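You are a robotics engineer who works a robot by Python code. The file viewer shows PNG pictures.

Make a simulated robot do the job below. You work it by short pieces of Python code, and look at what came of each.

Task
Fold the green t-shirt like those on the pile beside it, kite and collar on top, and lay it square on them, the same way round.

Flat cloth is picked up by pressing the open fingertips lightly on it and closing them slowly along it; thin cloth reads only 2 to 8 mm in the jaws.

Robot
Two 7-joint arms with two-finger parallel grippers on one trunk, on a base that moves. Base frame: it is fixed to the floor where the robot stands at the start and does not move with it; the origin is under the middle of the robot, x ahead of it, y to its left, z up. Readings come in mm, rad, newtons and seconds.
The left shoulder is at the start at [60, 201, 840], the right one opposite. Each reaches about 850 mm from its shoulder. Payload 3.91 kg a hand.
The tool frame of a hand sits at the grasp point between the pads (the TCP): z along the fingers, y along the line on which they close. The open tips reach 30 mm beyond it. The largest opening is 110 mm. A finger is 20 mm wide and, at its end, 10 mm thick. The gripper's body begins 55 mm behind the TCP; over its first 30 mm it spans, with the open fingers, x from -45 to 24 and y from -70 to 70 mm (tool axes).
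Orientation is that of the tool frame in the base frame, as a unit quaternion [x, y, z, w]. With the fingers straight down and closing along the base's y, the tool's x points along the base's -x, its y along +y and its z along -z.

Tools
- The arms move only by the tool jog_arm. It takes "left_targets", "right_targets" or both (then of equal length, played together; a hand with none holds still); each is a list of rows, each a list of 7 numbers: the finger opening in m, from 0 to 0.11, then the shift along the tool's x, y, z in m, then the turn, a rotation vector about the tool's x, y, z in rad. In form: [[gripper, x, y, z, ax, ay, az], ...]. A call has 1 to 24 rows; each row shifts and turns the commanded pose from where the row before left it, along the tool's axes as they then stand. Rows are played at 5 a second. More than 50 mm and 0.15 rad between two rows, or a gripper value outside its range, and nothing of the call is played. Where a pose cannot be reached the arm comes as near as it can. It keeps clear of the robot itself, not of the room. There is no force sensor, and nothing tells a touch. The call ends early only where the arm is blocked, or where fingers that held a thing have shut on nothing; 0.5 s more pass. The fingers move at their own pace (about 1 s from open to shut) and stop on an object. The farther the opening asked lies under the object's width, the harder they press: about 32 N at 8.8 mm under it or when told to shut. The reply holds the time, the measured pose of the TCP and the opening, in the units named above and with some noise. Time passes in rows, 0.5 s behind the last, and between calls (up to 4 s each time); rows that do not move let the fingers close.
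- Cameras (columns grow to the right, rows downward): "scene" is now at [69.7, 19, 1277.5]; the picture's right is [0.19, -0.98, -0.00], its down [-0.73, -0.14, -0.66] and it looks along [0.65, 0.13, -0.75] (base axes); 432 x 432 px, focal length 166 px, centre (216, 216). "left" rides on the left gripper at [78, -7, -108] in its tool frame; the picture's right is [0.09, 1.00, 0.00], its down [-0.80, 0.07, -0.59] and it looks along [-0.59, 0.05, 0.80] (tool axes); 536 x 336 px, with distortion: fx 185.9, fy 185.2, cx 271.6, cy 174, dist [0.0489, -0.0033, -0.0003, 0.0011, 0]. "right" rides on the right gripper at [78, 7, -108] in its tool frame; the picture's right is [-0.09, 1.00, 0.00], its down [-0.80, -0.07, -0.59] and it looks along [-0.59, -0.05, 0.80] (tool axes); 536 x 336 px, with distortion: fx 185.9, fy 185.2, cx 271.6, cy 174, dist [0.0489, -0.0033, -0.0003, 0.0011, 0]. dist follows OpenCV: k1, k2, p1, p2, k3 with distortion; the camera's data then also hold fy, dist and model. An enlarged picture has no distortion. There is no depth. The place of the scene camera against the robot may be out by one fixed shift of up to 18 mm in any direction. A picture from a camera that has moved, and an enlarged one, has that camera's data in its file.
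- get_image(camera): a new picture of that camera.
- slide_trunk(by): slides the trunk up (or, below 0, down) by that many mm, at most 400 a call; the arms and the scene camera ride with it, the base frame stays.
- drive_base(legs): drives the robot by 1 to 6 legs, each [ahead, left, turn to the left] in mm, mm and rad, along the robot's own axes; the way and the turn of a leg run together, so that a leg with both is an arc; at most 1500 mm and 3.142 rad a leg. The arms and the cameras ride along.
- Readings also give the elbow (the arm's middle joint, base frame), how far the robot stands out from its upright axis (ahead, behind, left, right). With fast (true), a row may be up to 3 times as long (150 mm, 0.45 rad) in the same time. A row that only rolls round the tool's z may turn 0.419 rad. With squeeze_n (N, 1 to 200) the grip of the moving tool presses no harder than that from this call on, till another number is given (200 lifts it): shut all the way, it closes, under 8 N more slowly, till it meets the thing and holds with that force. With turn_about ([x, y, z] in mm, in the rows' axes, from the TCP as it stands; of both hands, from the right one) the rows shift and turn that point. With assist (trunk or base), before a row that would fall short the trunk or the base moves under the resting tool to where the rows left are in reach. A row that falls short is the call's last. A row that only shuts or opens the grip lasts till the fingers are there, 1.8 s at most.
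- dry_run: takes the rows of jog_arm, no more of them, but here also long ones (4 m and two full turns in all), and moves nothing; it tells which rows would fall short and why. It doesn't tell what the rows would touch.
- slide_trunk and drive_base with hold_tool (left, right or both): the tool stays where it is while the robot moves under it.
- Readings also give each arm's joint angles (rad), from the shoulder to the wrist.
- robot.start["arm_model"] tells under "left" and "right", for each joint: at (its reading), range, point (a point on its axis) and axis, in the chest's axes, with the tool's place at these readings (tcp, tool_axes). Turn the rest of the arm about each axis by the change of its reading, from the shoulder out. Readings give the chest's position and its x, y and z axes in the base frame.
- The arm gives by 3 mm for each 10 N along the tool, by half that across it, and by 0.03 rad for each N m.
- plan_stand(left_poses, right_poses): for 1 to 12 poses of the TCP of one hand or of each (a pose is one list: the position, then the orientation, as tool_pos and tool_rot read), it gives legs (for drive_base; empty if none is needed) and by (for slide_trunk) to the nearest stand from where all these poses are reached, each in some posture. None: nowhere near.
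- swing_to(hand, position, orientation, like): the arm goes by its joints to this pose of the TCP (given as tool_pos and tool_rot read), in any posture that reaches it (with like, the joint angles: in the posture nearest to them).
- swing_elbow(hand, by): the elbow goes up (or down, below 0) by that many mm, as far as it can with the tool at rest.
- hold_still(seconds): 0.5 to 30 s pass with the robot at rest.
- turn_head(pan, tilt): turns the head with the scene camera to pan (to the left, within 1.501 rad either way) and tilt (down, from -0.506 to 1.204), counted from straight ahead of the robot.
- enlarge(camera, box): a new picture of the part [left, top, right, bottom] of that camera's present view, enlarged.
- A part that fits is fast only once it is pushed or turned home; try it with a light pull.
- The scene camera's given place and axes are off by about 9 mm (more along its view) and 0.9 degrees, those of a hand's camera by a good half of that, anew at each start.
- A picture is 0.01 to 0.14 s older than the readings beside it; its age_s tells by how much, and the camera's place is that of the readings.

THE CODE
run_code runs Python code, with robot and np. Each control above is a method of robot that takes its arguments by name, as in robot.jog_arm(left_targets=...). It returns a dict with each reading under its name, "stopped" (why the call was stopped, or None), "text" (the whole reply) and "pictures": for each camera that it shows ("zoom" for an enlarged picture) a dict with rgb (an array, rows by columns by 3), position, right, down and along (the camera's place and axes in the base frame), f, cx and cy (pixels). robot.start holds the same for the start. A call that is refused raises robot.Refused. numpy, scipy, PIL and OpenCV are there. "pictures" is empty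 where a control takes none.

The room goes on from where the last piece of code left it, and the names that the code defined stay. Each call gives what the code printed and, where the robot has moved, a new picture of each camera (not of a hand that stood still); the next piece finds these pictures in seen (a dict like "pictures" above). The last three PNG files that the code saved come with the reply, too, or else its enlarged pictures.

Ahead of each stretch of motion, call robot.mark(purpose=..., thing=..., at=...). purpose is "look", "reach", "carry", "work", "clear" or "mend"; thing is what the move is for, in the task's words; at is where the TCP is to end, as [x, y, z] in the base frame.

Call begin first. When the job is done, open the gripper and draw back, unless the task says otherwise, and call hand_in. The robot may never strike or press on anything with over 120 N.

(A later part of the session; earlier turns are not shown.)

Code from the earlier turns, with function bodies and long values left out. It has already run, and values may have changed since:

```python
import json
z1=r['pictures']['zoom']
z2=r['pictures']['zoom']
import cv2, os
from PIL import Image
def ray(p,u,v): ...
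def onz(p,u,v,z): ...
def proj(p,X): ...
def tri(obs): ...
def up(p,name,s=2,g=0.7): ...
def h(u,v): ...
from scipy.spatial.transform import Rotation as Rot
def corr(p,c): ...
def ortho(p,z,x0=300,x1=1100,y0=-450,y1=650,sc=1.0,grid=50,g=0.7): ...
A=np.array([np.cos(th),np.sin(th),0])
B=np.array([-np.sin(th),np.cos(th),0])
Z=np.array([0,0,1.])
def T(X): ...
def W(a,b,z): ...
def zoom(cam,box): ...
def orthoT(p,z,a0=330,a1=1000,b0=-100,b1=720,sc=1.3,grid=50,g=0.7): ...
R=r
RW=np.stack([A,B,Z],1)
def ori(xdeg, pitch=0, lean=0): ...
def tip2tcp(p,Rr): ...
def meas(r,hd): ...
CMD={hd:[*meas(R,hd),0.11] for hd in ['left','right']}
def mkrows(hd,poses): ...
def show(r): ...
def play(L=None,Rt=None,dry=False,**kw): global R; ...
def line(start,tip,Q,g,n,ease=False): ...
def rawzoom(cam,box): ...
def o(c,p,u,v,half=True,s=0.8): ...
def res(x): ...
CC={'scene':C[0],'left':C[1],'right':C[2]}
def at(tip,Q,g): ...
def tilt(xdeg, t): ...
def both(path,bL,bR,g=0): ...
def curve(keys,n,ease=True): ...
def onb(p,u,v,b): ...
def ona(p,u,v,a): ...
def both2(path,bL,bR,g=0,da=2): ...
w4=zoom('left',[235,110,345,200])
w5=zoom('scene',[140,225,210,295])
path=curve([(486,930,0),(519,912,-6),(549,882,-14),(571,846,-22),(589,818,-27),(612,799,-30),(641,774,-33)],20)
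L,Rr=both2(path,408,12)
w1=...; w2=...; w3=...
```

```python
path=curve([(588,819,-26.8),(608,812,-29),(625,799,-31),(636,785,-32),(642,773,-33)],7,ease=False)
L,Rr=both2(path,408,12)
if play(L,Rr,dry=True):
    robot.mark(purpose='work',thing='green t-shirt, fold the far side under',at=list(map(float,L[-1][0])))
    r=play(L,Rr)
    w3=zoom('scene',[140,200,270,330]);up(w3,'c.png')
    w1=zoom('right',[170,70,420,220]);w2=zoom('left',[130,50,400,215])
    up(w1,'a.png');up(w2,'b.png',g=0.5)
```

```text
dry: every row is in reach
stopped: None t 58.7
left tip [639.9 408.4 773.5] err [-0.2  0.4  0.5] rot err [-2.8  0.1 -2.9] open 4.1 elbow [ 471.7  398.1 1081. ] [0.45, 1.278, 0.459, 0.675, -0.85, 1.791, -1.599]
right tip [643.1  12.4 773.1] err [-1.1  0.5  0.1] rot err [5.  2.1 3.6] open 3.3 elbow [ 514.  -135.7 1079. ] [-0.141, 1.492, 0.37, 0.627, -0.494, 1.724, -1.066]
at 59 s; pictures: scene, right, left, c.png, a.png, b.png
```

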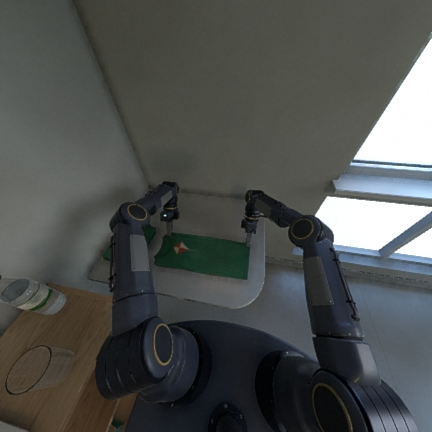

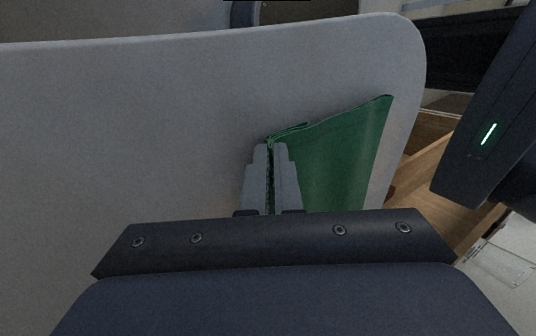

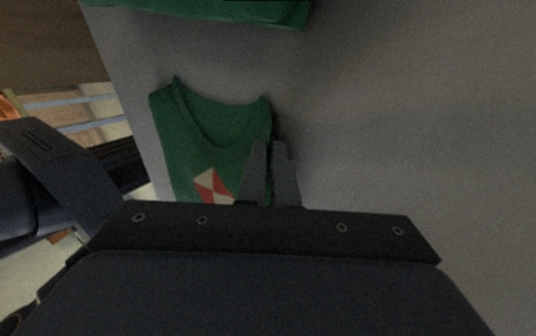

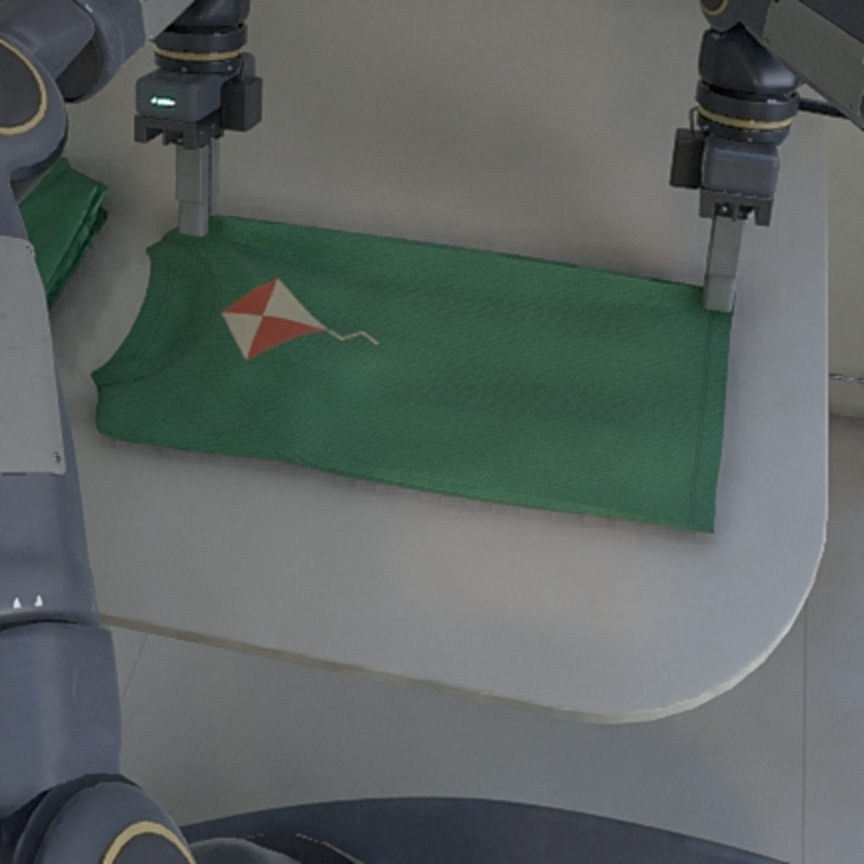

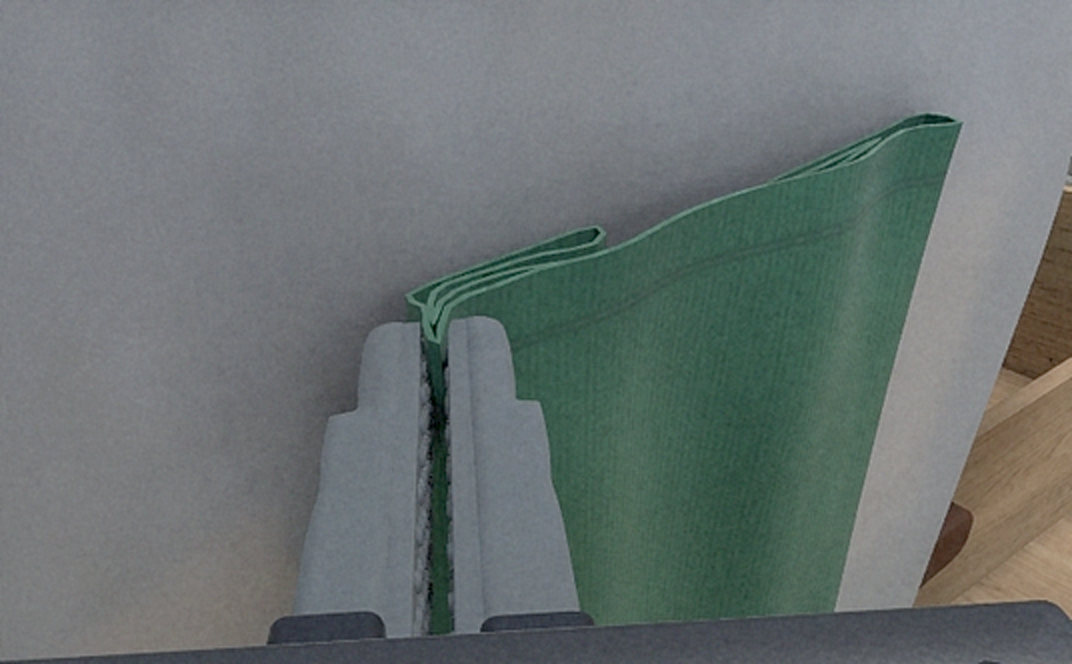

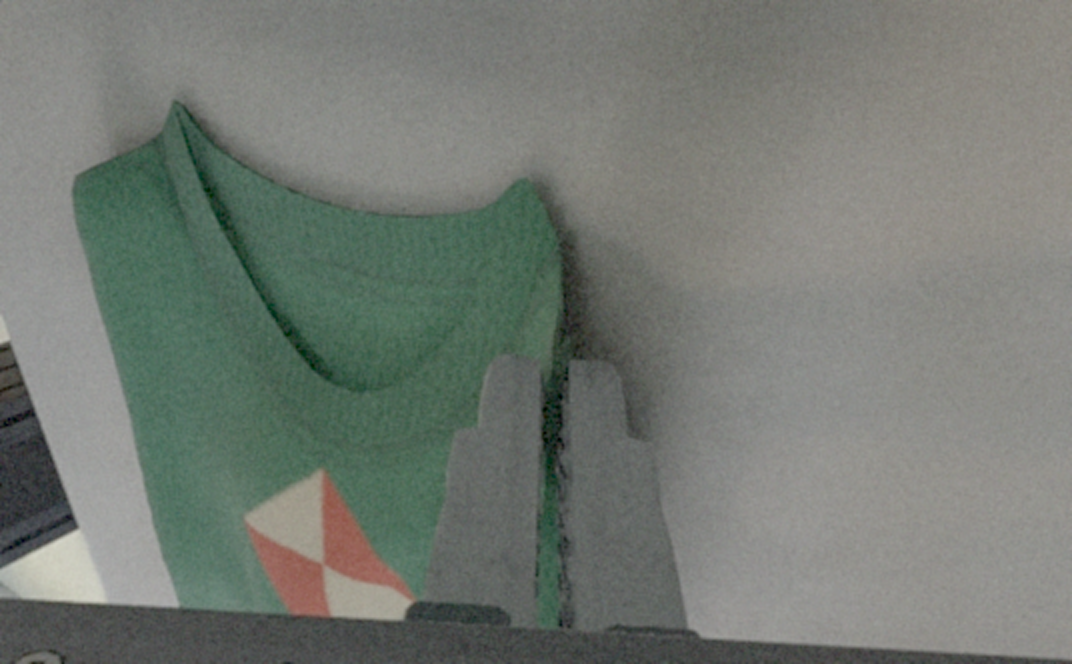

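```python
print(R['text'])
Image.fromarray(orthoT(w3,770,400,760,-60,520,sc=1.8,grid=25)).save('a.png')
w4=zoom('right',[300,0,536,230]);up(w4,'b.png',g=0.5)
w5=zoom('left',[0,0,260,260]);up(w5,'c.png',g=0.45)
print(sorted(os.listdir('.')))
```

```text
time: 58.7
left_tool_pos: [748.2, 193.8, 798.7]
left_tool_rot: [0.772, 0.569, -0.167, -0.228]
left_opening: 4.1
left_joint angles: [0.45, 1.278, 0.459, 0.675, -0.85, 1.791, -1.599]
left_elbow: [569.1, 239.0, 1081.0]
right_tool_pos: [632.9, -185.0, 798.3]
right_tool_rot: [-0.567, 0.774, 0.226, -0.168]
right_opening: 3.3
right_joint angles: [-0.141, 1.492, 0.37, 0.627, -0.494, 1.724, -1.066]
right_elbow: [450.0, -283.0, 1079.0]
left joints allow a turn about the tool's z of: [1.396, -4.887]
right joints allow a turn about the tool's z of: [4.363, -1.92]
trunk travel left (down, up): [-481.0, 109.0]
robot x, y, heading: [121.9, -6.4, -0.306]
stands out: [710.0, 290.0, 480.0, 290.0]
chest position: [127.1, -6.7, 1037.0]
chest axes: [[0.9543, -0.2989, -0.003], [0.2989, 0.9543, -0.001], [0.0031, 0.0, 1.0]]
head pan, tilt: [0.194, 0.841]
['.link', '.mark', '.new', '.shown', 'a.png', 'b.png', 'c.png', 'now.json', 'pics', 'printed.txt']
at 59 s; pictures: a.png, b.png, c.png
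```

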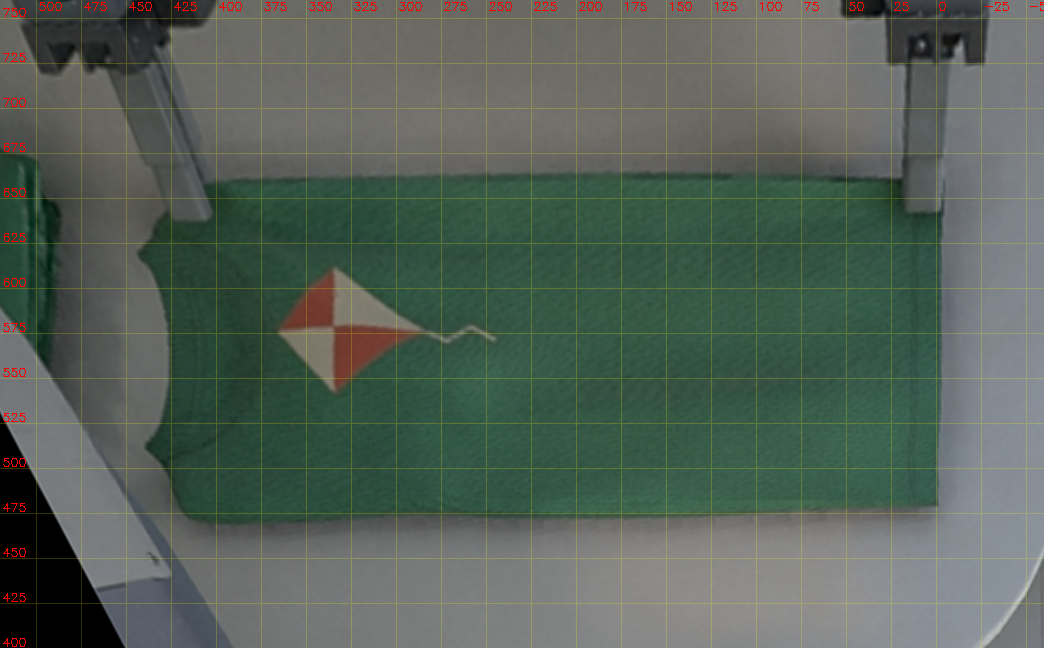

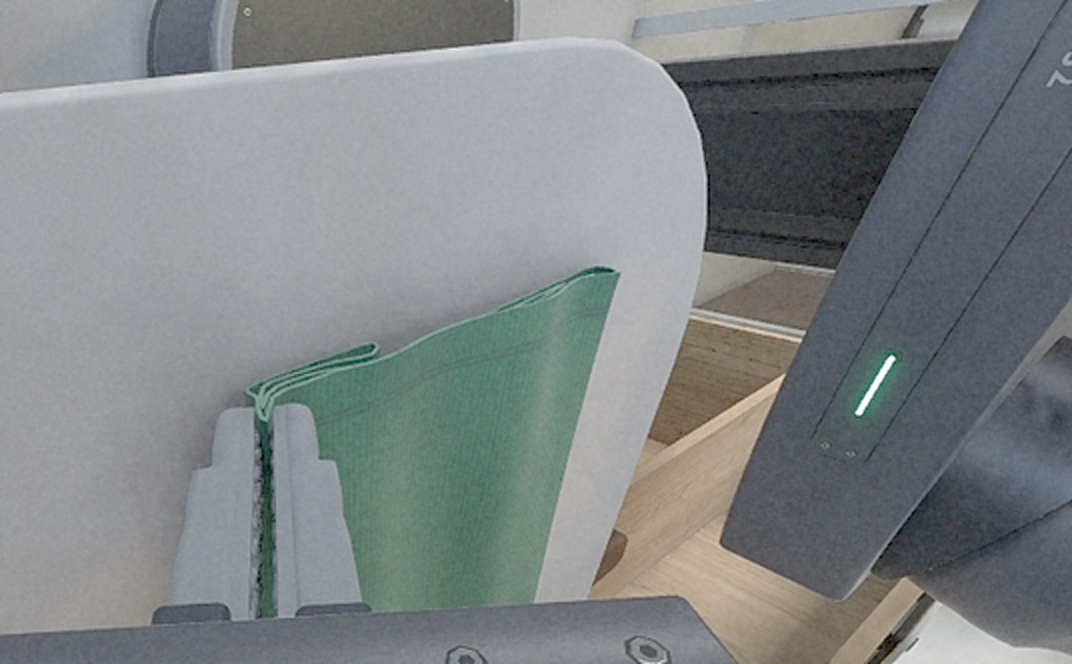

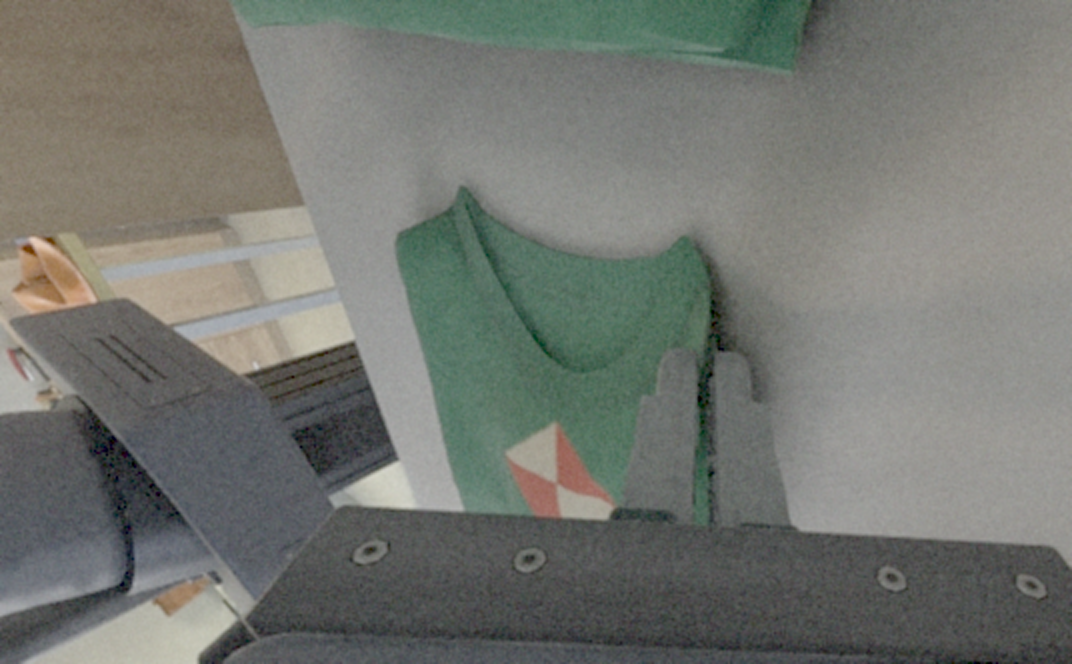

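```python
def pose_q(psi,lean,pitch):
    # psi: azimuth of the collar direction (90 = +b, 0 = +a). lean: wrist towards the shirt's right (away from the wall at the pile). pitch: tips towards the collar direction.
    c,s=np.cos(np.radians(psi)),np.sin(np.radians(psi))
    f=c*A+s*B; l=-s*A+c*B
    Rp=Rot.from_rotvec(-l*np.radians(pitch));Rl=Rot.from_rotvec(f*np.radians(lean))
    return Rp*Rl,f,l
def pair(cen,psi,leanL,leanR,pitch,dL,dR,g=0,dzL=0,dzR=0):
    ML,f,l=pose_q(psi,leanL,pitch);MR,_,_=pose_q(psi,leanR,pitch)
    QL=ML*ori(psi+90);QR=MR*ori(psi-90);c=W(*cen)
    return (c+l*dL+Z*dzL-QL.apply([0,0,30]),QL,g),(c-l*dR+Z*dzR-QR.apply([0,0,30]),QR,g)
l_,r_=pair((455,574,810),0,25,33,25,50,60)
for q in (l_,r_): print('wrist',T(q[0]-q[1].apply([0,0,205])),'cam',T(q[0]+q[1].apply([101,0,-118])))
for (lL,lR,dL,dR) in [(0,0,55,55),(0,0,60,65),(10,20,50,60),(10,15,55,60),(15,20,50,60),(20,20,55,60),(25,33,50,60),(25,25,55,60)]:
    l_,r_=pair((480,150,850),90,lL,lR,0,dL,dR,0.045)
    l0,r0=pair((480,150,850),90,lL,lR,0,dL+60,dR+40,0.045)
    print(lL,lR,dL,dR,end=' ');play([l0,l_],[r0,r_],dry=True)
```

```text
wrist [ 365.   524.7 1003. ] cam [380.3 653.  970.3]
wrist [371.7 386.  988.6] cam [425.8 348.7 872.6]
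0 0 55 55 dry: every row is in reach
0 0 60 65 dry: every row is in reach
10 20 50 60 dry: every row is in reach
10 15 55 60 dry: every row is in reach
15 20 50 60 dry: every row is in reach
20 20 55 60 dry: every row is in reach
25 33 50 60 dry: every row is in reach
25 25 55 60 dry: every row is in reach
at 59 s; pictures: scene
```

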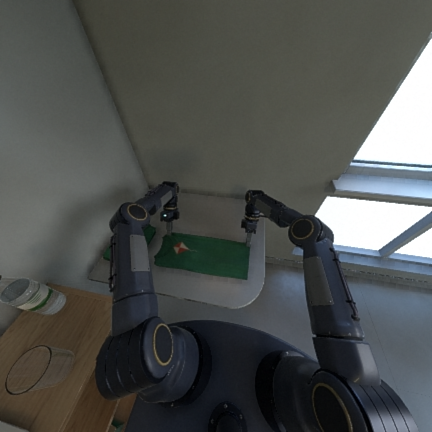

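```python
for (lL,lR,dL,dR) in [(0,0,50,50),(0,0,45,45),(0,0,20,20),(25,25,45,50)]:
    l_,r_=pair((480,150,850),90,lL,lR,0,dL,dR,0.045)
    l0,r0=pair((480,150,850),90,lL,lR,0,dL+60,dR+40,0.045)
    print(lL,lR,dL,dR,end=' ');play([l0,l_],[r0,r_],dry=True)
AM=robot.start['arm_model']
def fk(hd,q,ch):
    m=AM[hd];Rm=np.eye(3);t=np.zeros(3);pts=[];axs=[]
    for i in range(7):
        p=np.array(m['point'][i]);ax=np.array(m['axis'][i]);ax=ax/np.linalg.norm(ax)
        pts.append(Rm@p+t);axs.append(Rm@ax)
        Ri=Rot.from_rotvec(ax*(q[i]-m['at'][i])).as_matrix()
        t=Rm@(p-Ri@p)+t;Rm=Rm@Ri
    cp,cR=ch
    return cR@(Rm@np.array(m['tcp'])+t)+cp,Rot.from_matrix(cR@Rm@np.array(m['tool_axes']).T),np.array(pts)@cR.T+cp,np.array(axs)@cR.T
def chest(r): return np.array(r['chest position']),np.array(r['chest axes']).T
for hd in ['left','right']:
    p,Q,pts,axs=fk(hd,R[hd+'_joint angles'],chest(R));print(p,R[hd+'_tool_pos'],pts[3],R[hd+'_elbow'],np.linalg.norm(pts[3]-pts[1]),np.linalg.norm(pts[5]-pts[3]))
```

```text
0 0 50 50 dry: every row is in reach
0 0 45 45 dry: every row is in reach
0 0 20 20 dry: left hand would fall short: row 2 (row 2: the arm would meet the other arm; short by 29.0 mm and 0.0 rad; another posture of the arm reaches the last pose; with assist the robot looks for a place from which the rows are in reach)
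right hand would fall short: row 2 (row 2: the arm would meet the other arm; short by 10.0 mm and 0.0 rad; another posture of the arm reaches the last pose; with assist the robot looks for a place from which the rows are in reach)
25 25 45 50 dry: every row is in reach
[747.3 193.7 800.2] [748.2, 193.8, 798.7] [ 570.8  239.1 1079.8] [569.1, 239.0, 1081.0] 338.00890890425745 312.0758290362005
[ 631.9 -184.8  799.1] [632.9, -185.0, 798.3] [ 451.6 -282.3 1078.2] [450.0, -283.0, 1079.0] 338.0212122267436 311.9510517112228
at 59 s; pictures: scene
```

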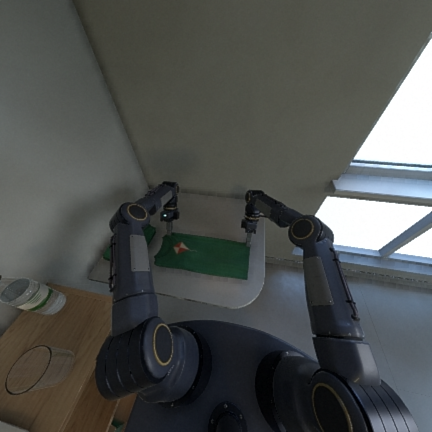

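```python
fs=sorted(os.listdir('pics'));print(fs)
im=Image.open('pics/'+fs[-1]);print(im.info)
```

```text
['000_left.json', '000_left.png', '000_right.json', '000_right.png', '000_scene.json', '000_scene.png', '001_left.json', '001_left.png', '001_right.json', '001_right.png', '001_scene.json', '001_scene.png', '002_zoom.json', '002_zoom.png', '003_zoom.json', '003_zoom.png', '004_zoom.json', '004_zoom.png', '005_zoom.json', '005_zoom.png', '006_zoom.json', '006_zoom.png', '007_zoom.json', '007_zoom.png', '008_zoom.json', '008_zoom.png', '009_zoom.json', '009_zoom.png', '010_zoom.json', '010_zoom.png', '011_zoom.json', '011_zoom.png', '012_zoom.json', '012_zoom.png', '014_left.json', '014_left.png', '014_right.json', '014_right.png', '014_scene.json', '014_scene.png', '017_left.json', '017_left.png', '017_right.json', '017_right.png', '017_scene.json', '017_scene.png', '018_zoom.json', '018_zoom.png', '021_left.json', '021_left.png', '021_right.json', '021_right.png', '021_scene.json', '021_scene.png', '022_zoom.json', '022_zoom.png', '023_zoom.json', '023_zoom.png', '024_zoom.json', '024_zoom.png', '026_left.json', '026_left.png', '026_right.json', '026_right.png', '026_scene.json', '026_scene.png', '027_zoom.json', '027_zoom.png', '028_zoom.json', '028_zoom.png', '029_zoom.json', '029_zoom.png', '030_right.json', '030_right.png', '031_right.json', '031_right.png', '032_right.json', '032_right.png', '034_zoom.json', '034_zoom.png', '035_zoom.json', '035_zoom.png', '036_zoom.json', '036_zoom.png', '037_left.json', '037_left.png', '037_right.json', '037_right.png', '037_scene.json', '037_scene.png', '039_zoom.json', '039_zoom.png', '040_left.json', '040_left.png', '040_right.json', '040_right.png', '040_scene.json', '040_scene.png', '041_zoom.json', '041_zoom.png', '042_zoom.json',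 '042_zoom.png', '045_zoom.json', '045_zoom.png', '046_zoom.json', '046_zoom.png', '047_zoom.json', '047_zoom.png', '048_left.json', '048_left.png', '048_right.json', '048_right.png', '048_scene.json', '048_scene.png', '051_zoom.json', '051_zoom.png', '052_zoom.json', '052_zoom.png', '053_zoom.json', '053_zoom.png', '054_left.json', '054_left.png', '054_right.json', '054_right.png', '054_scene.json', '054_scene.png', '058_zoom.json', '058_zoom.png', '059_zoom.json', '059_zoom.png', '060_zoom.json', '060_zoom.png', '061_left.json', '061_left.png', '061_right.json', '061_right.png', '061_scene.json', '061_scene.png', '062_zoom.json', '062_zoom.png', '064_zoom.json', '064_zoom.png', '065_zoom.json', '065_zoom.png', '066_zoom.json', '066_zoom.png', '067_left.json', '067_left.png', '067_right.json', '067_right.png', '067_scene.json', '067_scene.png', '068_zoom.json', '068_zoom.png', '071_zoom.json', '071_zoom.png', '072_zoom.json', '072_zoom.png', '073_zoom.json', '073_zoom.png', '074_left.json', '074_left.png', '074_right.json', '074_right.png', '074_scene.json', '074_scene.png', '075_zoom.json', '075_zoom.png', '076_zoom.json', '076_zoom.png', '079_zoom.json', '079_zoom.png', '080_zoom.json', '080_zoom.png', '081_zoom.json', '081_zoom.png', '082_left.json', '082_left.png', '082_right.json', '082_right.png', '082_scene.json', '082_scene.png', '085_zoom.json', '085_zoom.png', '086_zoom.json', '086_zoom.png', '087_zoom.json', '087_zoom.png', '088_left.json', '088_left.png', '088_right.json', '088_right.png', '088_scene.json', '088_scene.png', '089_zoom.json', '089_zoom.png', '090_zoom.json', '090_zoom.png', '099_left.json', '099_left.png', '099_right.json', '099_right.png', '099_scene.json', '099_scene.png', '104_left.json', '104_left.png', '104_right.json', '104_right.png', '104_scene.json',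 '104_scene.png']
{}
at 59 s; pictures: none, as the robot has not moved
```

```python
def load(n,cam):
    p=json.load(open(f'pics/{n}_{cam}.json'));p={k:(np.array(v) if isinstance(v,list) else v) for k,v in p.items()};p['rgb']=np.array(Image.open(f'pics/{n}_{cam}.png').convert('RGB'));return corr(p,CC[cam])
ims=[]
for n,cam in [('054','right'),('074','right'),('074','left'),('021','right')]:
    p=load(n,cam);ims.append(orthoT(p,250,-300,600,-400,500,sc=0.6,grid=100,g=0.5))
Image.fromarray(np.vstack([np.hstack(ims[:2]),np.hstack(ims[2:])])).save('a.png')
up(load('054','right'),'b.png',g=0.5);up(load('074','left'),'c.png',g=0.45)
```

```text
at 59 s; pictures: a.png, b.png, c.png
```

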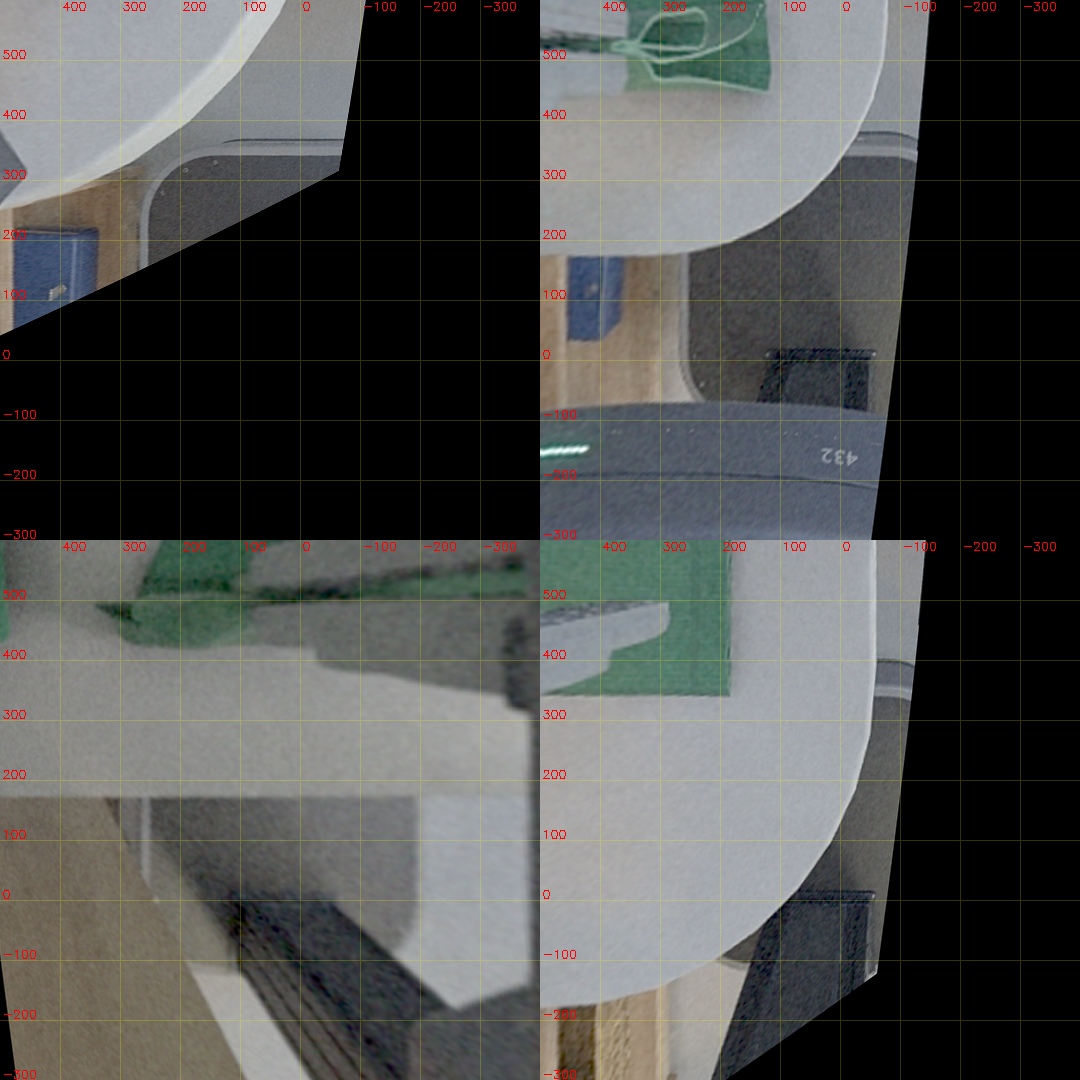

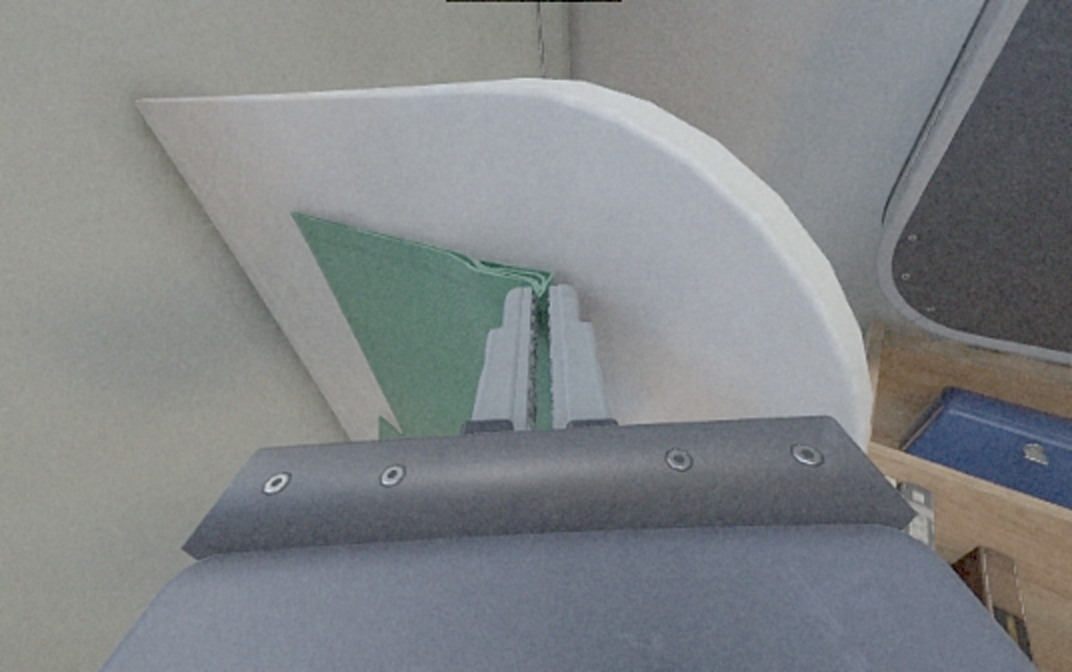

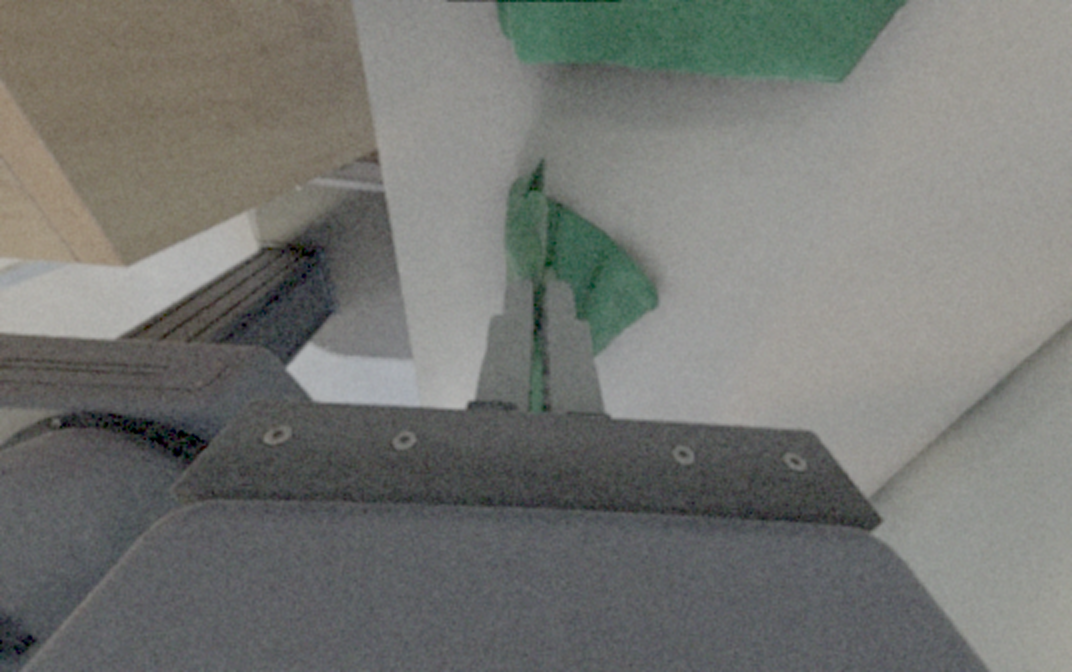

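```python
pl=load('074','left');pl2=load('067','left');ps=load('074','scene')
print('shelf corner',[ (T(X),e) for X,e in [tri([(pl,*h(126,264)),(corr(load('000','scene'),np.zeros(6)),159,210.5)])]])
for z in (880,900,910): print(z,T(onz(pl,*h(126,264),z)),T(onz(load('000','scene'),159,210.5,z)))
for b in (230,250,270,290):
    print(b,[onb(w5,*h(*uv),b) for uv in [(15,317),(127,298),(258,388)]],[onb(pl,*h(*uv),b) for uv in [(265,348),(0,335)]])
zz=zoom('scene',[60,270,260,432]);up(zz,'a.png',g=0.55)
Image.fromarray(orthoT(ps,850,-50,500,-350,450,sc=1.2,g=0.55)).save('b.png')
```

```text
shelf corner [(array([293.5, 391. , 901.6]), [0.0, 0.0])]
880 [269.8 379.  880. ] [306.6 410.3 880. ]
900 [291.8 390.1 900. ] [294.5 392.4 900. ]
910 [302.7 395.6 910. ] [288.4 383.5 910. ]
230 [array([-102.7,  230. ,  865.6]), array([-97.4, 230. , 786.5]), array([195.2, 230. , 783.5])] [array([218. , 230. , 759.7]), array([ -2.9, 230. , 764.8])]
250 [array([-38.8, 250. , 867.8]), array([-34. , 250. , 794.9]), array([235.6, 250. , 792.1])] [array([238.5, 250. , 784.1]), array([ 35.1, 250. , 788.8])]
270 [array([ 25., 270., 870.]), array([ 29.4, 270. , 803.3]), array([276.1, 270. , 800.8])] [array([259. , 270. , 808.6]), array([ 73. , 270. , 812.9])]
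290 [array([ 88.8, 290. , 872.2]), array([ 92.9, 290. , 811.8]), array([316.5, 290. , 809.5])] [array([279.5, 290. , 833.1]), array([110.9, 290. , 836.9])]
at 59 s; pictures: a.png, b.png
```

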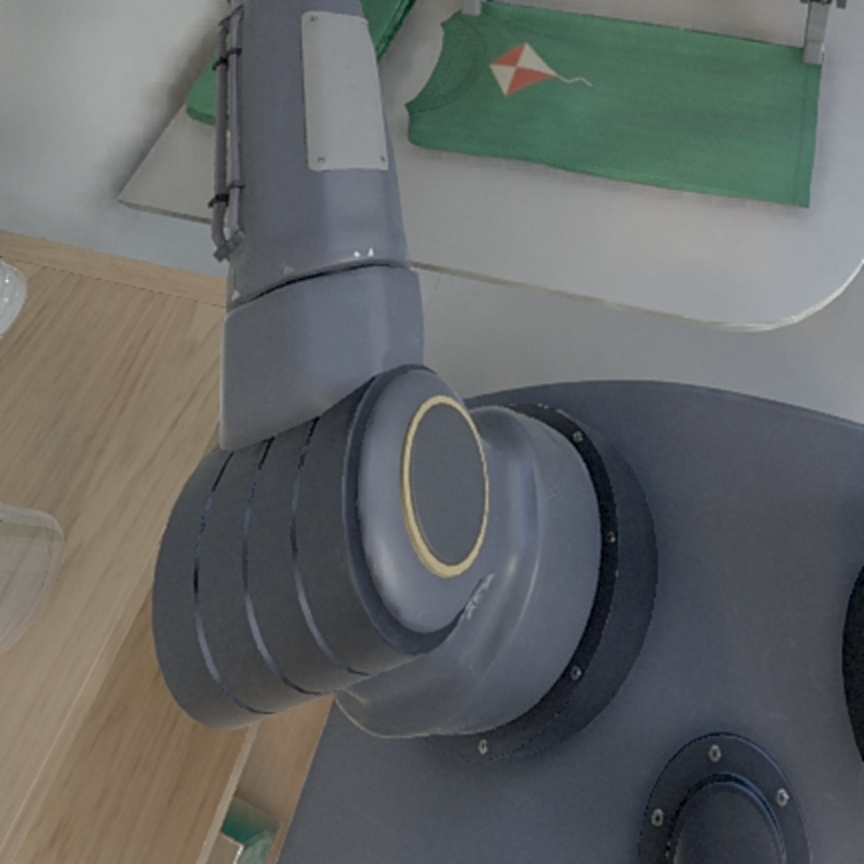

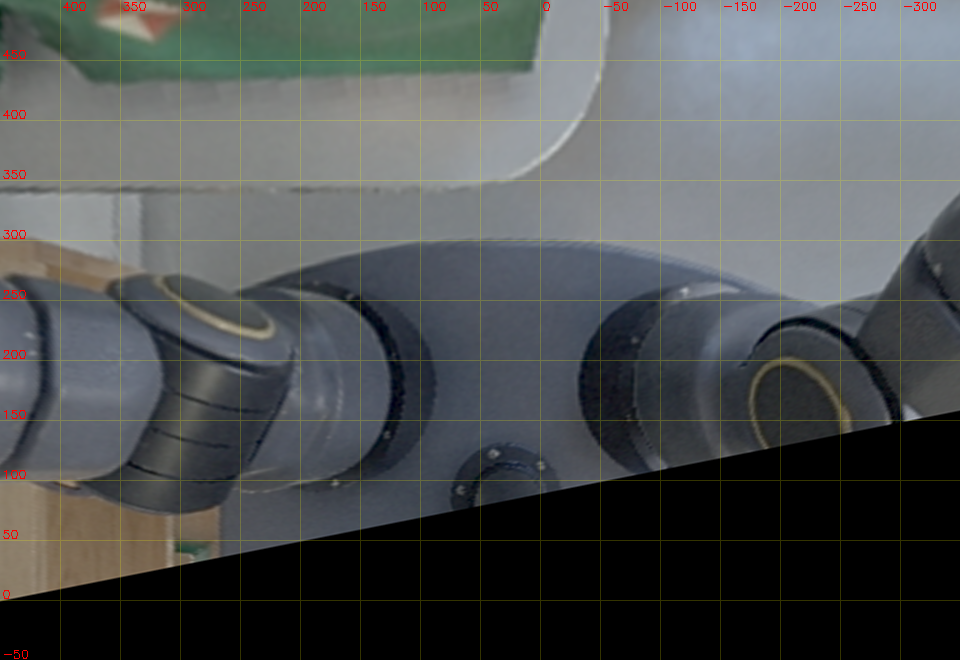

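```python
def ik(hd,q,ch,p,Q,it=30):
    q=np.array(q,float);rg=np.array(AM[hd]['range'])
    for _ in range(it):
        x,X,pts,axs=fk(hd,q,ch);e=np.r_[(p-x)/1000,(Q*X.inv()).as_rotvec()*0.3]
        if np.linalg.norm(e)<2e-4:break
        J=np.vstack([np.cross(axs,(x-pts)/1000).T,axs.T*0.3])
        dq=J.T@np.linalg.solve(J@J.T+1e-4*np.eye(6),e);dq*=min(1,0.15/np.abs(dq).max());q=np.clip(q+dq,rg[:,0],rg[:,1])
    return q,np.linalg.norm(e)*1000,pts
def stand(a,b,hdg,z): return W(a,b,z),RW@Rot.from_rotvec([0,0,np.radians(hdg)]).as_matrix()
def segd(p0,p1,X):
    t=np.clip((X-p0)@(p1-p0)/((p1-p0)@(p1-p0)),0,1);return np.linalg.norm(p0+t*(p1-p0)-X)
def sim(seq,q0,verbose=True):
    q={k:np.array(v) for k,v in q0.items()}
    for name,ch,(l,r) in seq:
        s=name+': '
        for hd,ps in (('left',l),('right',r)):
            q[hd],e,pts=ik(hd,q[hd],ch,ps[0],ps[1])
            db=min(segd(pts[i],pts[j],W(243,610,z)) for i,j in((1,3),(3,5)) for z in (1000,1060,1120))
            ds=min(segd(pts[i],x,W(293,b,902)) for i,x in((3,pts[5]),(5,ps[0])) for b in (390,450,500,550))
            s+=f"{hd[0]} e={e:.0f} el={T(pts[3]).round()} j4={q[hd][3]:.2f} j6={q[hd][5]:.2f} j7={q[hd][6]:.2f} bot={db:.0f} shelf={ds:.0f} | "
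        if verbose and name: print(s)
    return q
q0={hd:R[hd+'_joint angles'] for hd in ('left','right')}
for zt in (1037,1110):
    print('trunk',zt)
    c0=stand(119,31,0,1037);c1=stand(140,80,20,zt)
    lp=line(CMD['left'],(520,215,820),pair((568,215,820),90,12,12,0,48,62)[0][1],0.045,8);rp=line(CMD['right'],(630,215,820),pair((568,215,820),90,12,12,0,48,62)[1][1],0.045,8)
    seq=[('',c0,(a,b)) for a,b in zip(lp,rp)]
    seq+=[('hover',c0,(lp[-1],rp[-1]))]+[('',stand(119+21*s,31+49*s,20*s,1037+(zt-1037)*s),(lp[-1],rp[-1])) for s in (.25,.5,.75,1)]
    seq+=[('pinch',c1,pair((568,215,761),90,12,12,0,48,62)),('',c1,pair((568,215,900),90,12,12,0,48,62)),('lift',c1,pair((568,215,1000),90,12,12,0,48,62))]
    seq+=[('',c1,pair((590,300,1020),65,14,14,3,48,62)),('mid',c1,pair((620,400,1020),40,17,18,8,48,62)),('',c1,pair((650,500,1020),15,21,22,12,48,62)),('top',c1,pair((678,574,1015),0,23,25,15,48,62))]
    seq+=[('',c1,pair((600,574,950),0,23,25,20,48,62)),('half',c1,pair((540,574,885),0,23,25,25,48,62)),('end',c1,pair((465,574,812),0,23,25,30,48,62)),('out',c1,pair((440,565,860),0,23,25,28,48,62))]
    sim(seq,q0)
```

```text
trunk 1037
hover: l e=0 el=[ 393.  356. 1266.] j4=1.85 j6=0.98 j7=0.58 bot=313 shelf=296 | r e=0 el=[ 472.  -15. 1093.] j4=0.47 j6=1.57 j7=-2.31 bot=588 shelf=389 | 
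pinch: l e=0 el=[ 408.  383. 1199.] j4=1.61 j6=0.99 j7=0.70 bot=269 shelf=289 | r e=0 el=[ 576.  -32. 1152.] j4=1.31 j6=1.12 j7=-2.07 bot=588 shelf=399 | 
lift: l e=0 el=[ 319.  390. 1296.] j4=1.44 j6=1.53 j7=0.60 bot=269 shelf=318 | r e=0 el=[ 523.  -55. 1251.] j4=1.13 j6=1.61 j7=-2.10 bot=598 shelf=406 | 
mid: l e=0 el=[ 310.  445. 1274.] j4=1.23 j6=1.64 j7=-0.58 bot=225 shelf=333 | r e=0 el=[ 518.   12. 1235.] j4=0.85 j6=1.36 j7=-1.30 bot=565 shelf=400 | 
top: l e=0 el=[ 312.  499. 1227.] j4=0.92 j6=1.28 j7=-1.56 bot=166 shelf=325 | r e=0 el=[ 464.  149. 1169.] j4=0.28 j6=1.23 j7=-0.60 bot=438 shelf=392 | 
half: l e=0 el=[ 200.  523. 1270.] j4=1.80 j6=0.60 j7=-0.96 bot=126 shelf=218 | r e=0 el=[ 390.  151. 1238.] j4=1.20 j6=0.56 j7=0.08 bot=287 shelf=217 | 
end: l e=0 el=[ 166.  552. 1246.] j4=2.06 j6=0.49 j7=-0.29 bot=70 shelf=104 | r e=0 el=[ 296.  197. 1213.] j4=1.33 j6=0.38 j7=0.49 bot=229 shelf=105 | 
out: l e=0 el=[ 148.  504. 1297.] j4=2.13 j6=0.38 j7=-0.47 bot=101 shelf=111 | r e=0 el=[ 298.  170. 1251.] j4=1.39 j6=0.47 j7=0.43 bot=228 shelf=110 | 
trunk 1110
hover: l e=0 el=[ 393.  356. 1266.] j4=1.85 j6=0.98 j7=0.58 bot=313 shelf=296 | r e=0 el=[ 472.  -15. 1093.] j4=0.47 j6=1.57 j7=-2.31 bot=588 shelf=389 | 
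pinch: l e=0 el=[ 433.  373. 1224.] j4=1.55 j6=0.88 j7=0.72 bot=285 shelf=306 | r e=0 el=[ 587.  -17. 1178.] j4=1.25 j6=1.02 j7=-2.08 bot=588 shelf=399 | 
lift: l e=0 el=[ 342.  393. 1349.] j4=1.55 j6=1.35 j7=0.63 bot=290 shelf=318 | r e=0 el=[ 539.  -54. 1303.] j4=1.25 j6=1.43 j7=-2.08 bot=598 shelf=406 | 
mid: l e=0 el=[ 324.  453. 1330.] j4=1.36 j6=1.47 j7=-0.50 bot=252 shelf=333 | r e=0 el=[ 532.    8. 1291.] j4=0.99 j6=1.18 j7=-1.30 bot=565 shelf=400 | 
top: l e=0 el=[ 316.  510. 1282.] j4=1.05 j6=1.13 j7=-1.45 bot=196 shelf=378 | r e=0 el=[ 477.  137. 1242.] j4=0.53 j6=1.00 j7=-0.54 bot=440 shelf=403 | 
half: l e=0 el=[ 236.  539. 1309.] j4=1.80 j6=0.53 j7=-0.66 bot=145 shelf=218 | r e=0 el=[ 376.  183. 1276.] j4=1.20 j6=0.40 j7=0.14 bot=287 shelf=217 | 
end: l e=0 el=[ 184.  591. 1252.] j4=2.00 j6=0.60 j7=-0.13 bot=53 shelf=104 | r e=0 el=[ 266.  227. 1229.] j4=1.27 j6=0.24 j7=0.52 bot=229 shelf=105 | 
out: l e=0 el=[ 168.  559. 1310.] j4=2.12 j6=0.53 j7=-0.19 bot=86 shelf=111 | r e=0 el=[ 265.  205. 1277.] j4=1.38 j6=0.29 j7=0.47 bot=228 shelf=110 |
at 59 s; pictures: none, as the robot has not moved
```

```python
path=[(642,773,-33),(642,773,-33),(642.5,774,-33),(650,783,-32),(656,801,-28),(652,826,-20)]
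g=[0.014,0.02,0.02,0.022,0.026,0.03]
L0,R0=both2(path,408,12,g)
hl,hr=pair((567,215,825),90,12,12,0,55,60,0.048)
def tipof(ps): return T(ps[0]+ps[1].apply([0,0,30]))
def arcline(start,end,n,lift=0):
    out=line(start,tipof(end),end[1],end[2],n,True)
    return [(p+Z*lift*np.sin(np.pi*(i+1)/n),Q,g) for i,(p,Q,g) in enumerate(out)]
L1=arcline(L0[-1],hl,15,15);R1=arcline(R0[-1],hr,15,15)
if play(L0+L1,R0+R1,dry=True):
    robot.mark(purpose='clear',thing='green t-shirt, far fold',at=list(map(float,L0[-1][0])))
    r=play(L0,R0)
    robot.mark(purpose='reach',thing='green t-shirt, middle line',at=list(map(float,W(519,215,792))))
    r=play(L1,R1)
    w3=zoom('scene',[130,180,270,320]);up(w3,'c.png')
```

```text
dry: every row is in reach
stopped: None t 65.5
left tip [649.7 407.7 826.7] err [-0.3 -0.4  0.7] rot err [ 0.7  2.2 -2.4] open 30.0 elbow [ 432.9  424.7 1152. ] [0.511, 1.03, 0.52, 0.976, -0.82, 1.583, -1.508]
right tip [653.5  12.3 826. ] err [-0.6  0.5  0. ] rot err [3.4 4.7 4.5] open 30.3 elbow [ 497.  -165.1 1154. ] [-0.143, 1.244, 0.394, 0.935, -0.559, 1.506, -0.958]
stopped: None t 68.9
left tip [511.4 214.5 825.3] err [-0.6 -0.5  0.3] rot err [-0.5 -0.6 -0.5] open 48.1 elbow [ 386.1  356.6 1274. ] [0.173, 0.667, 0.305, 1.902, -0.635, 0.965, 0.595]
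right tip [626.  215.1 824.8] err [-1.   0.3 -0.2] rot err [-5.5 -0.5  2.1] open 47.4 elbow [ 478.4  -25.3 1102. ] [-0.492, 1.538, 0.607, 0.55, -0.752, 1.557, -2.262]
at 69 s; pictures: scene, right, left, c.png
```

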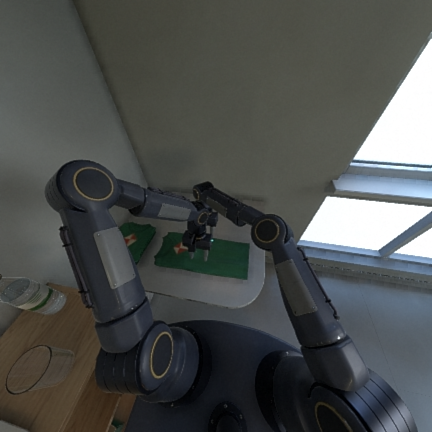

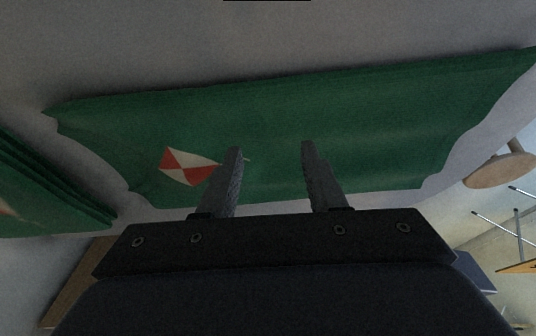

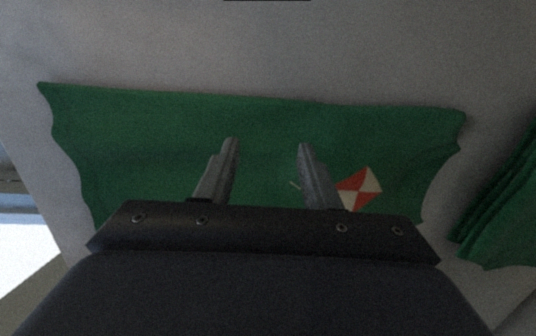

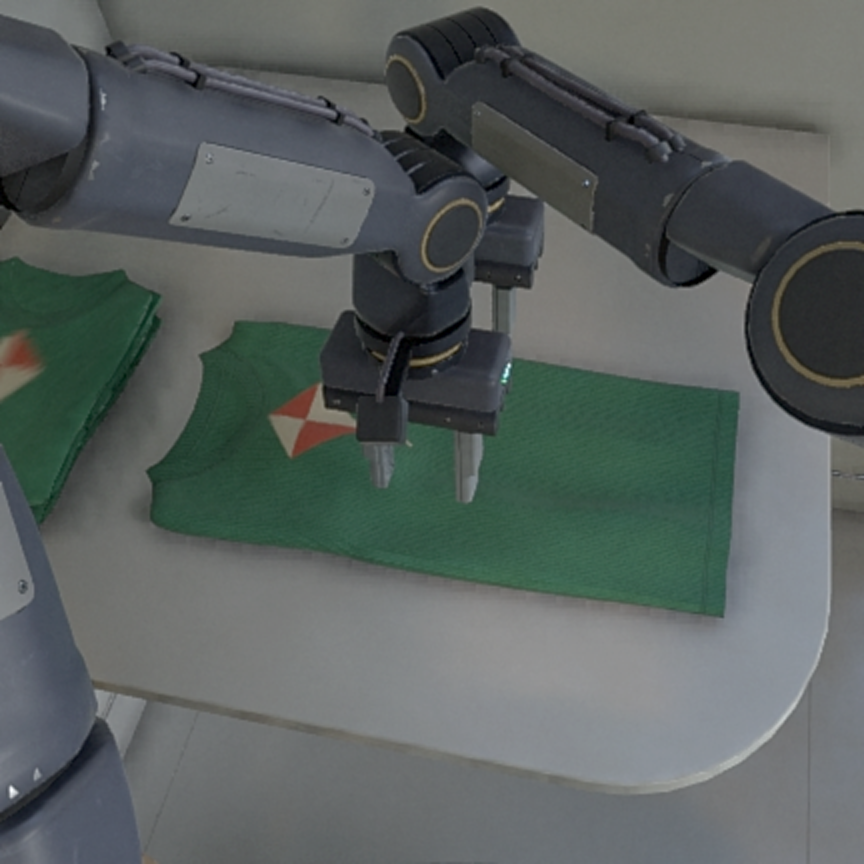

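```python
PRE={k:corr(v,CC[k]) for k,v in seen.items()};PREz=w3
robot.mark(purpose='reach',thing='green t-shirt, middle line',at=list(map(float,W(519,215,792))))
r=robot.slide_trunk(by=70,hold_tool='both');show(r)
if not r['stopped']:
    r=robot.drive_base(legs=[[66,41,0.245]],hold_tool='both');show(r);print(r['text'])
R=r
print(T(r['chest position']))
w3=zoom('scene',[150,180,320,350]);up(w3,'c.png')
```

```text
stopped: None t 70.7
left tip [511.5 214.7 825.1] err [-0.5 -0.3  0.1] rot err [ 1.3 -0.9  1.7] open 48.1 elbow [ 427.5  351.7 1304. ] [0.182, 0.838, 0.23, 1.89, -0.749, 0.808, 0.658]
right tip [626.4 215.7 824.2] err [-0.6  0.8 -0.8] rot err [-3.1 -0.7  5.8] open 47.4 elbow [ 482.  -20. 1131.] [-0.461, 1.658, 0.614, 0.525, -0.805, 1.463, -2.276]
stopped: None t 73.3
left tip [512.4 212.7 825.6] err [ 0.3 -2.4  0.7] rot err [-2.9 -2.3  1.2] open 48.1 elbow [ 454.9  381.3 1297. ] [-0.143, 0.983, 0.295, 1.901, -0.785, 0.817, 0.846]
right tip [627.6 212.6 825.1] err [ 0.6 -2.4  0.1] rot err [0.9 0.6 3.4] open 47.4 elbow [ 602.   -45.3 1218. ] [-0.063, 1.237, 0.525, 1.384, -0.815, 1.093, -1.953]
time: 73.3
left_tool_pos: [558.4, 48.0, 855.0]
left_tool_rot: [0.151, 0.983, 0.017, -0.102]
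left_opening: 48.1
left_joint angles: [-0.143, 0.983, 0.295, 1.901, -0.785, 0.817, 0.846]
left_elbow: [548.0, 228.0, 1297.0]
right_tool_pos: [668.4, 13.6, 854.4]
right_tool_rot: [0.983, -0.152, -0.103, -0.016]
right_opening: 47.4
right_joint angles: [-0.063, 1.237, 0.525, 1.384, -0.815, 1.093, -1.953]
right_elbow: [561.0, -223.0, 1218.0]
trunk travel left (down, up): [-551.0, 39.0]
robot x, y, heading: [197.2, 22.7, -0.059]
stands out: [600.0, 290.0, 300.0, 300.0]
chest position: [199.1, 20.6, 1106.9]
chest axes: [[0.9981, -0.0615, -0.0024], [0.0615, 0.9981, -0.0001], [0.0024, -0.0001, 1.0]]
head pan, tilt: [0.194, 0.841]
[ 183.9   79.1 1106.9]
at 73 s; pictures: scene, right, c.png
```

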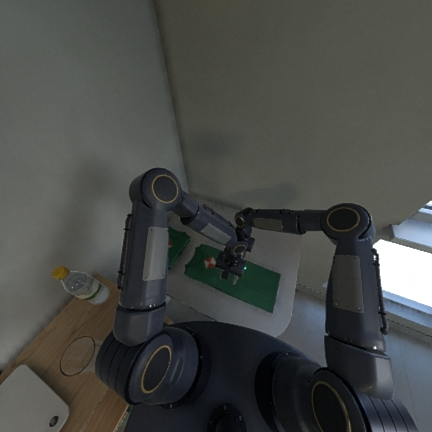

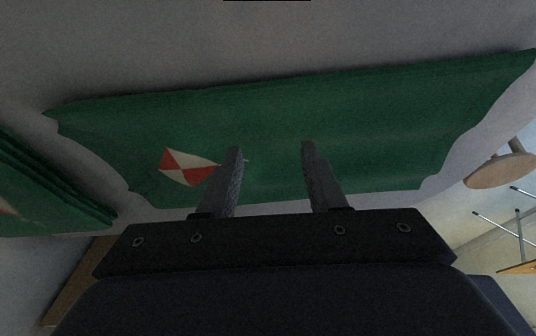

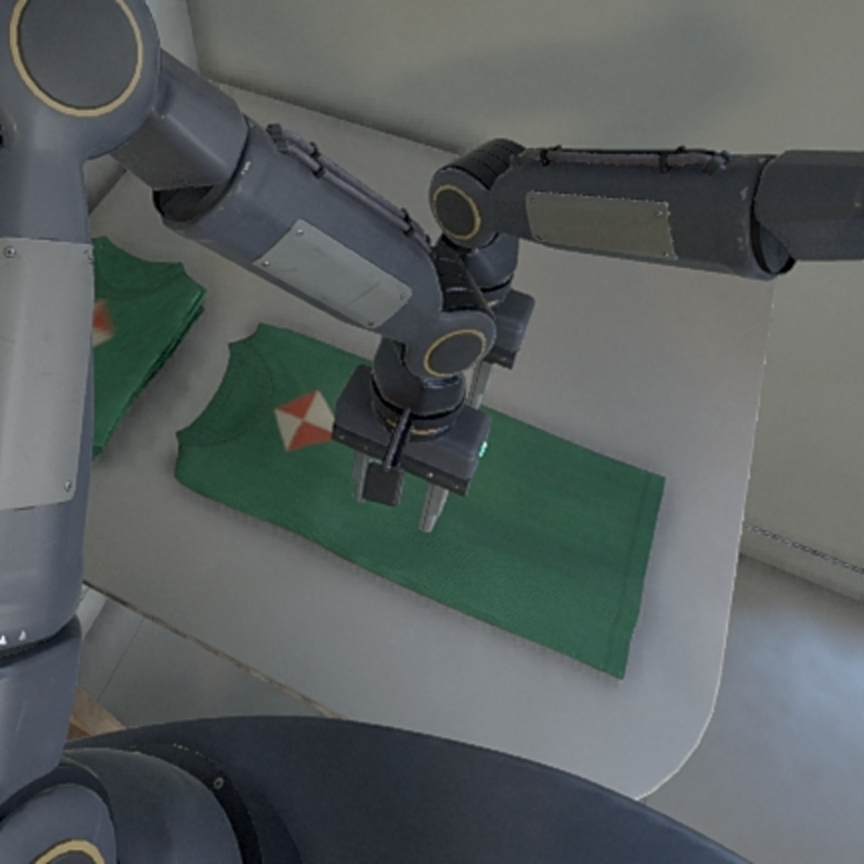

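```python
for hd in ('left','right'): CMD[hd][0]=CMD[hd][0]+W(0.9,-2.5,0.3)
pl=corr(robot.get_image(camera='left')['pictures']['left'],CC['left']);pr=corr(seen['right'],CC['right'])
ims=[orthoT(p,769,440,700,-40,480,sc=1.6,grid=25,g=0.55) for p in (pl,pr,w3)]
Image.fromarray(np.vstack(ims)).save('a.png')
p74=load('074','scene');p67=load('054','scene');p14=load('014','scene');p21=load('021','scene')
ims=[orthoT(p,794,420,720,440,720,sc=1.8,grid=20) for p in (corr(z2,CC['scene']),p21,PREz,w3)]
Image.fromarray(np.vstack([np.hstack(ims[:2]),np.hstack(ims[2:])])).save('b.png')
ims=[orthoT(p,761,340,1000,600,760,sc=1.5,grid=20) for p in (corr(z1,CC['scene']),load('000','left'),load('017','left'),p74,p21)]
Image.fromarray(np.hstack(ims)).save('c.png')
```

```text
at 73 s; pictures: a.png, b.png, c.png
```

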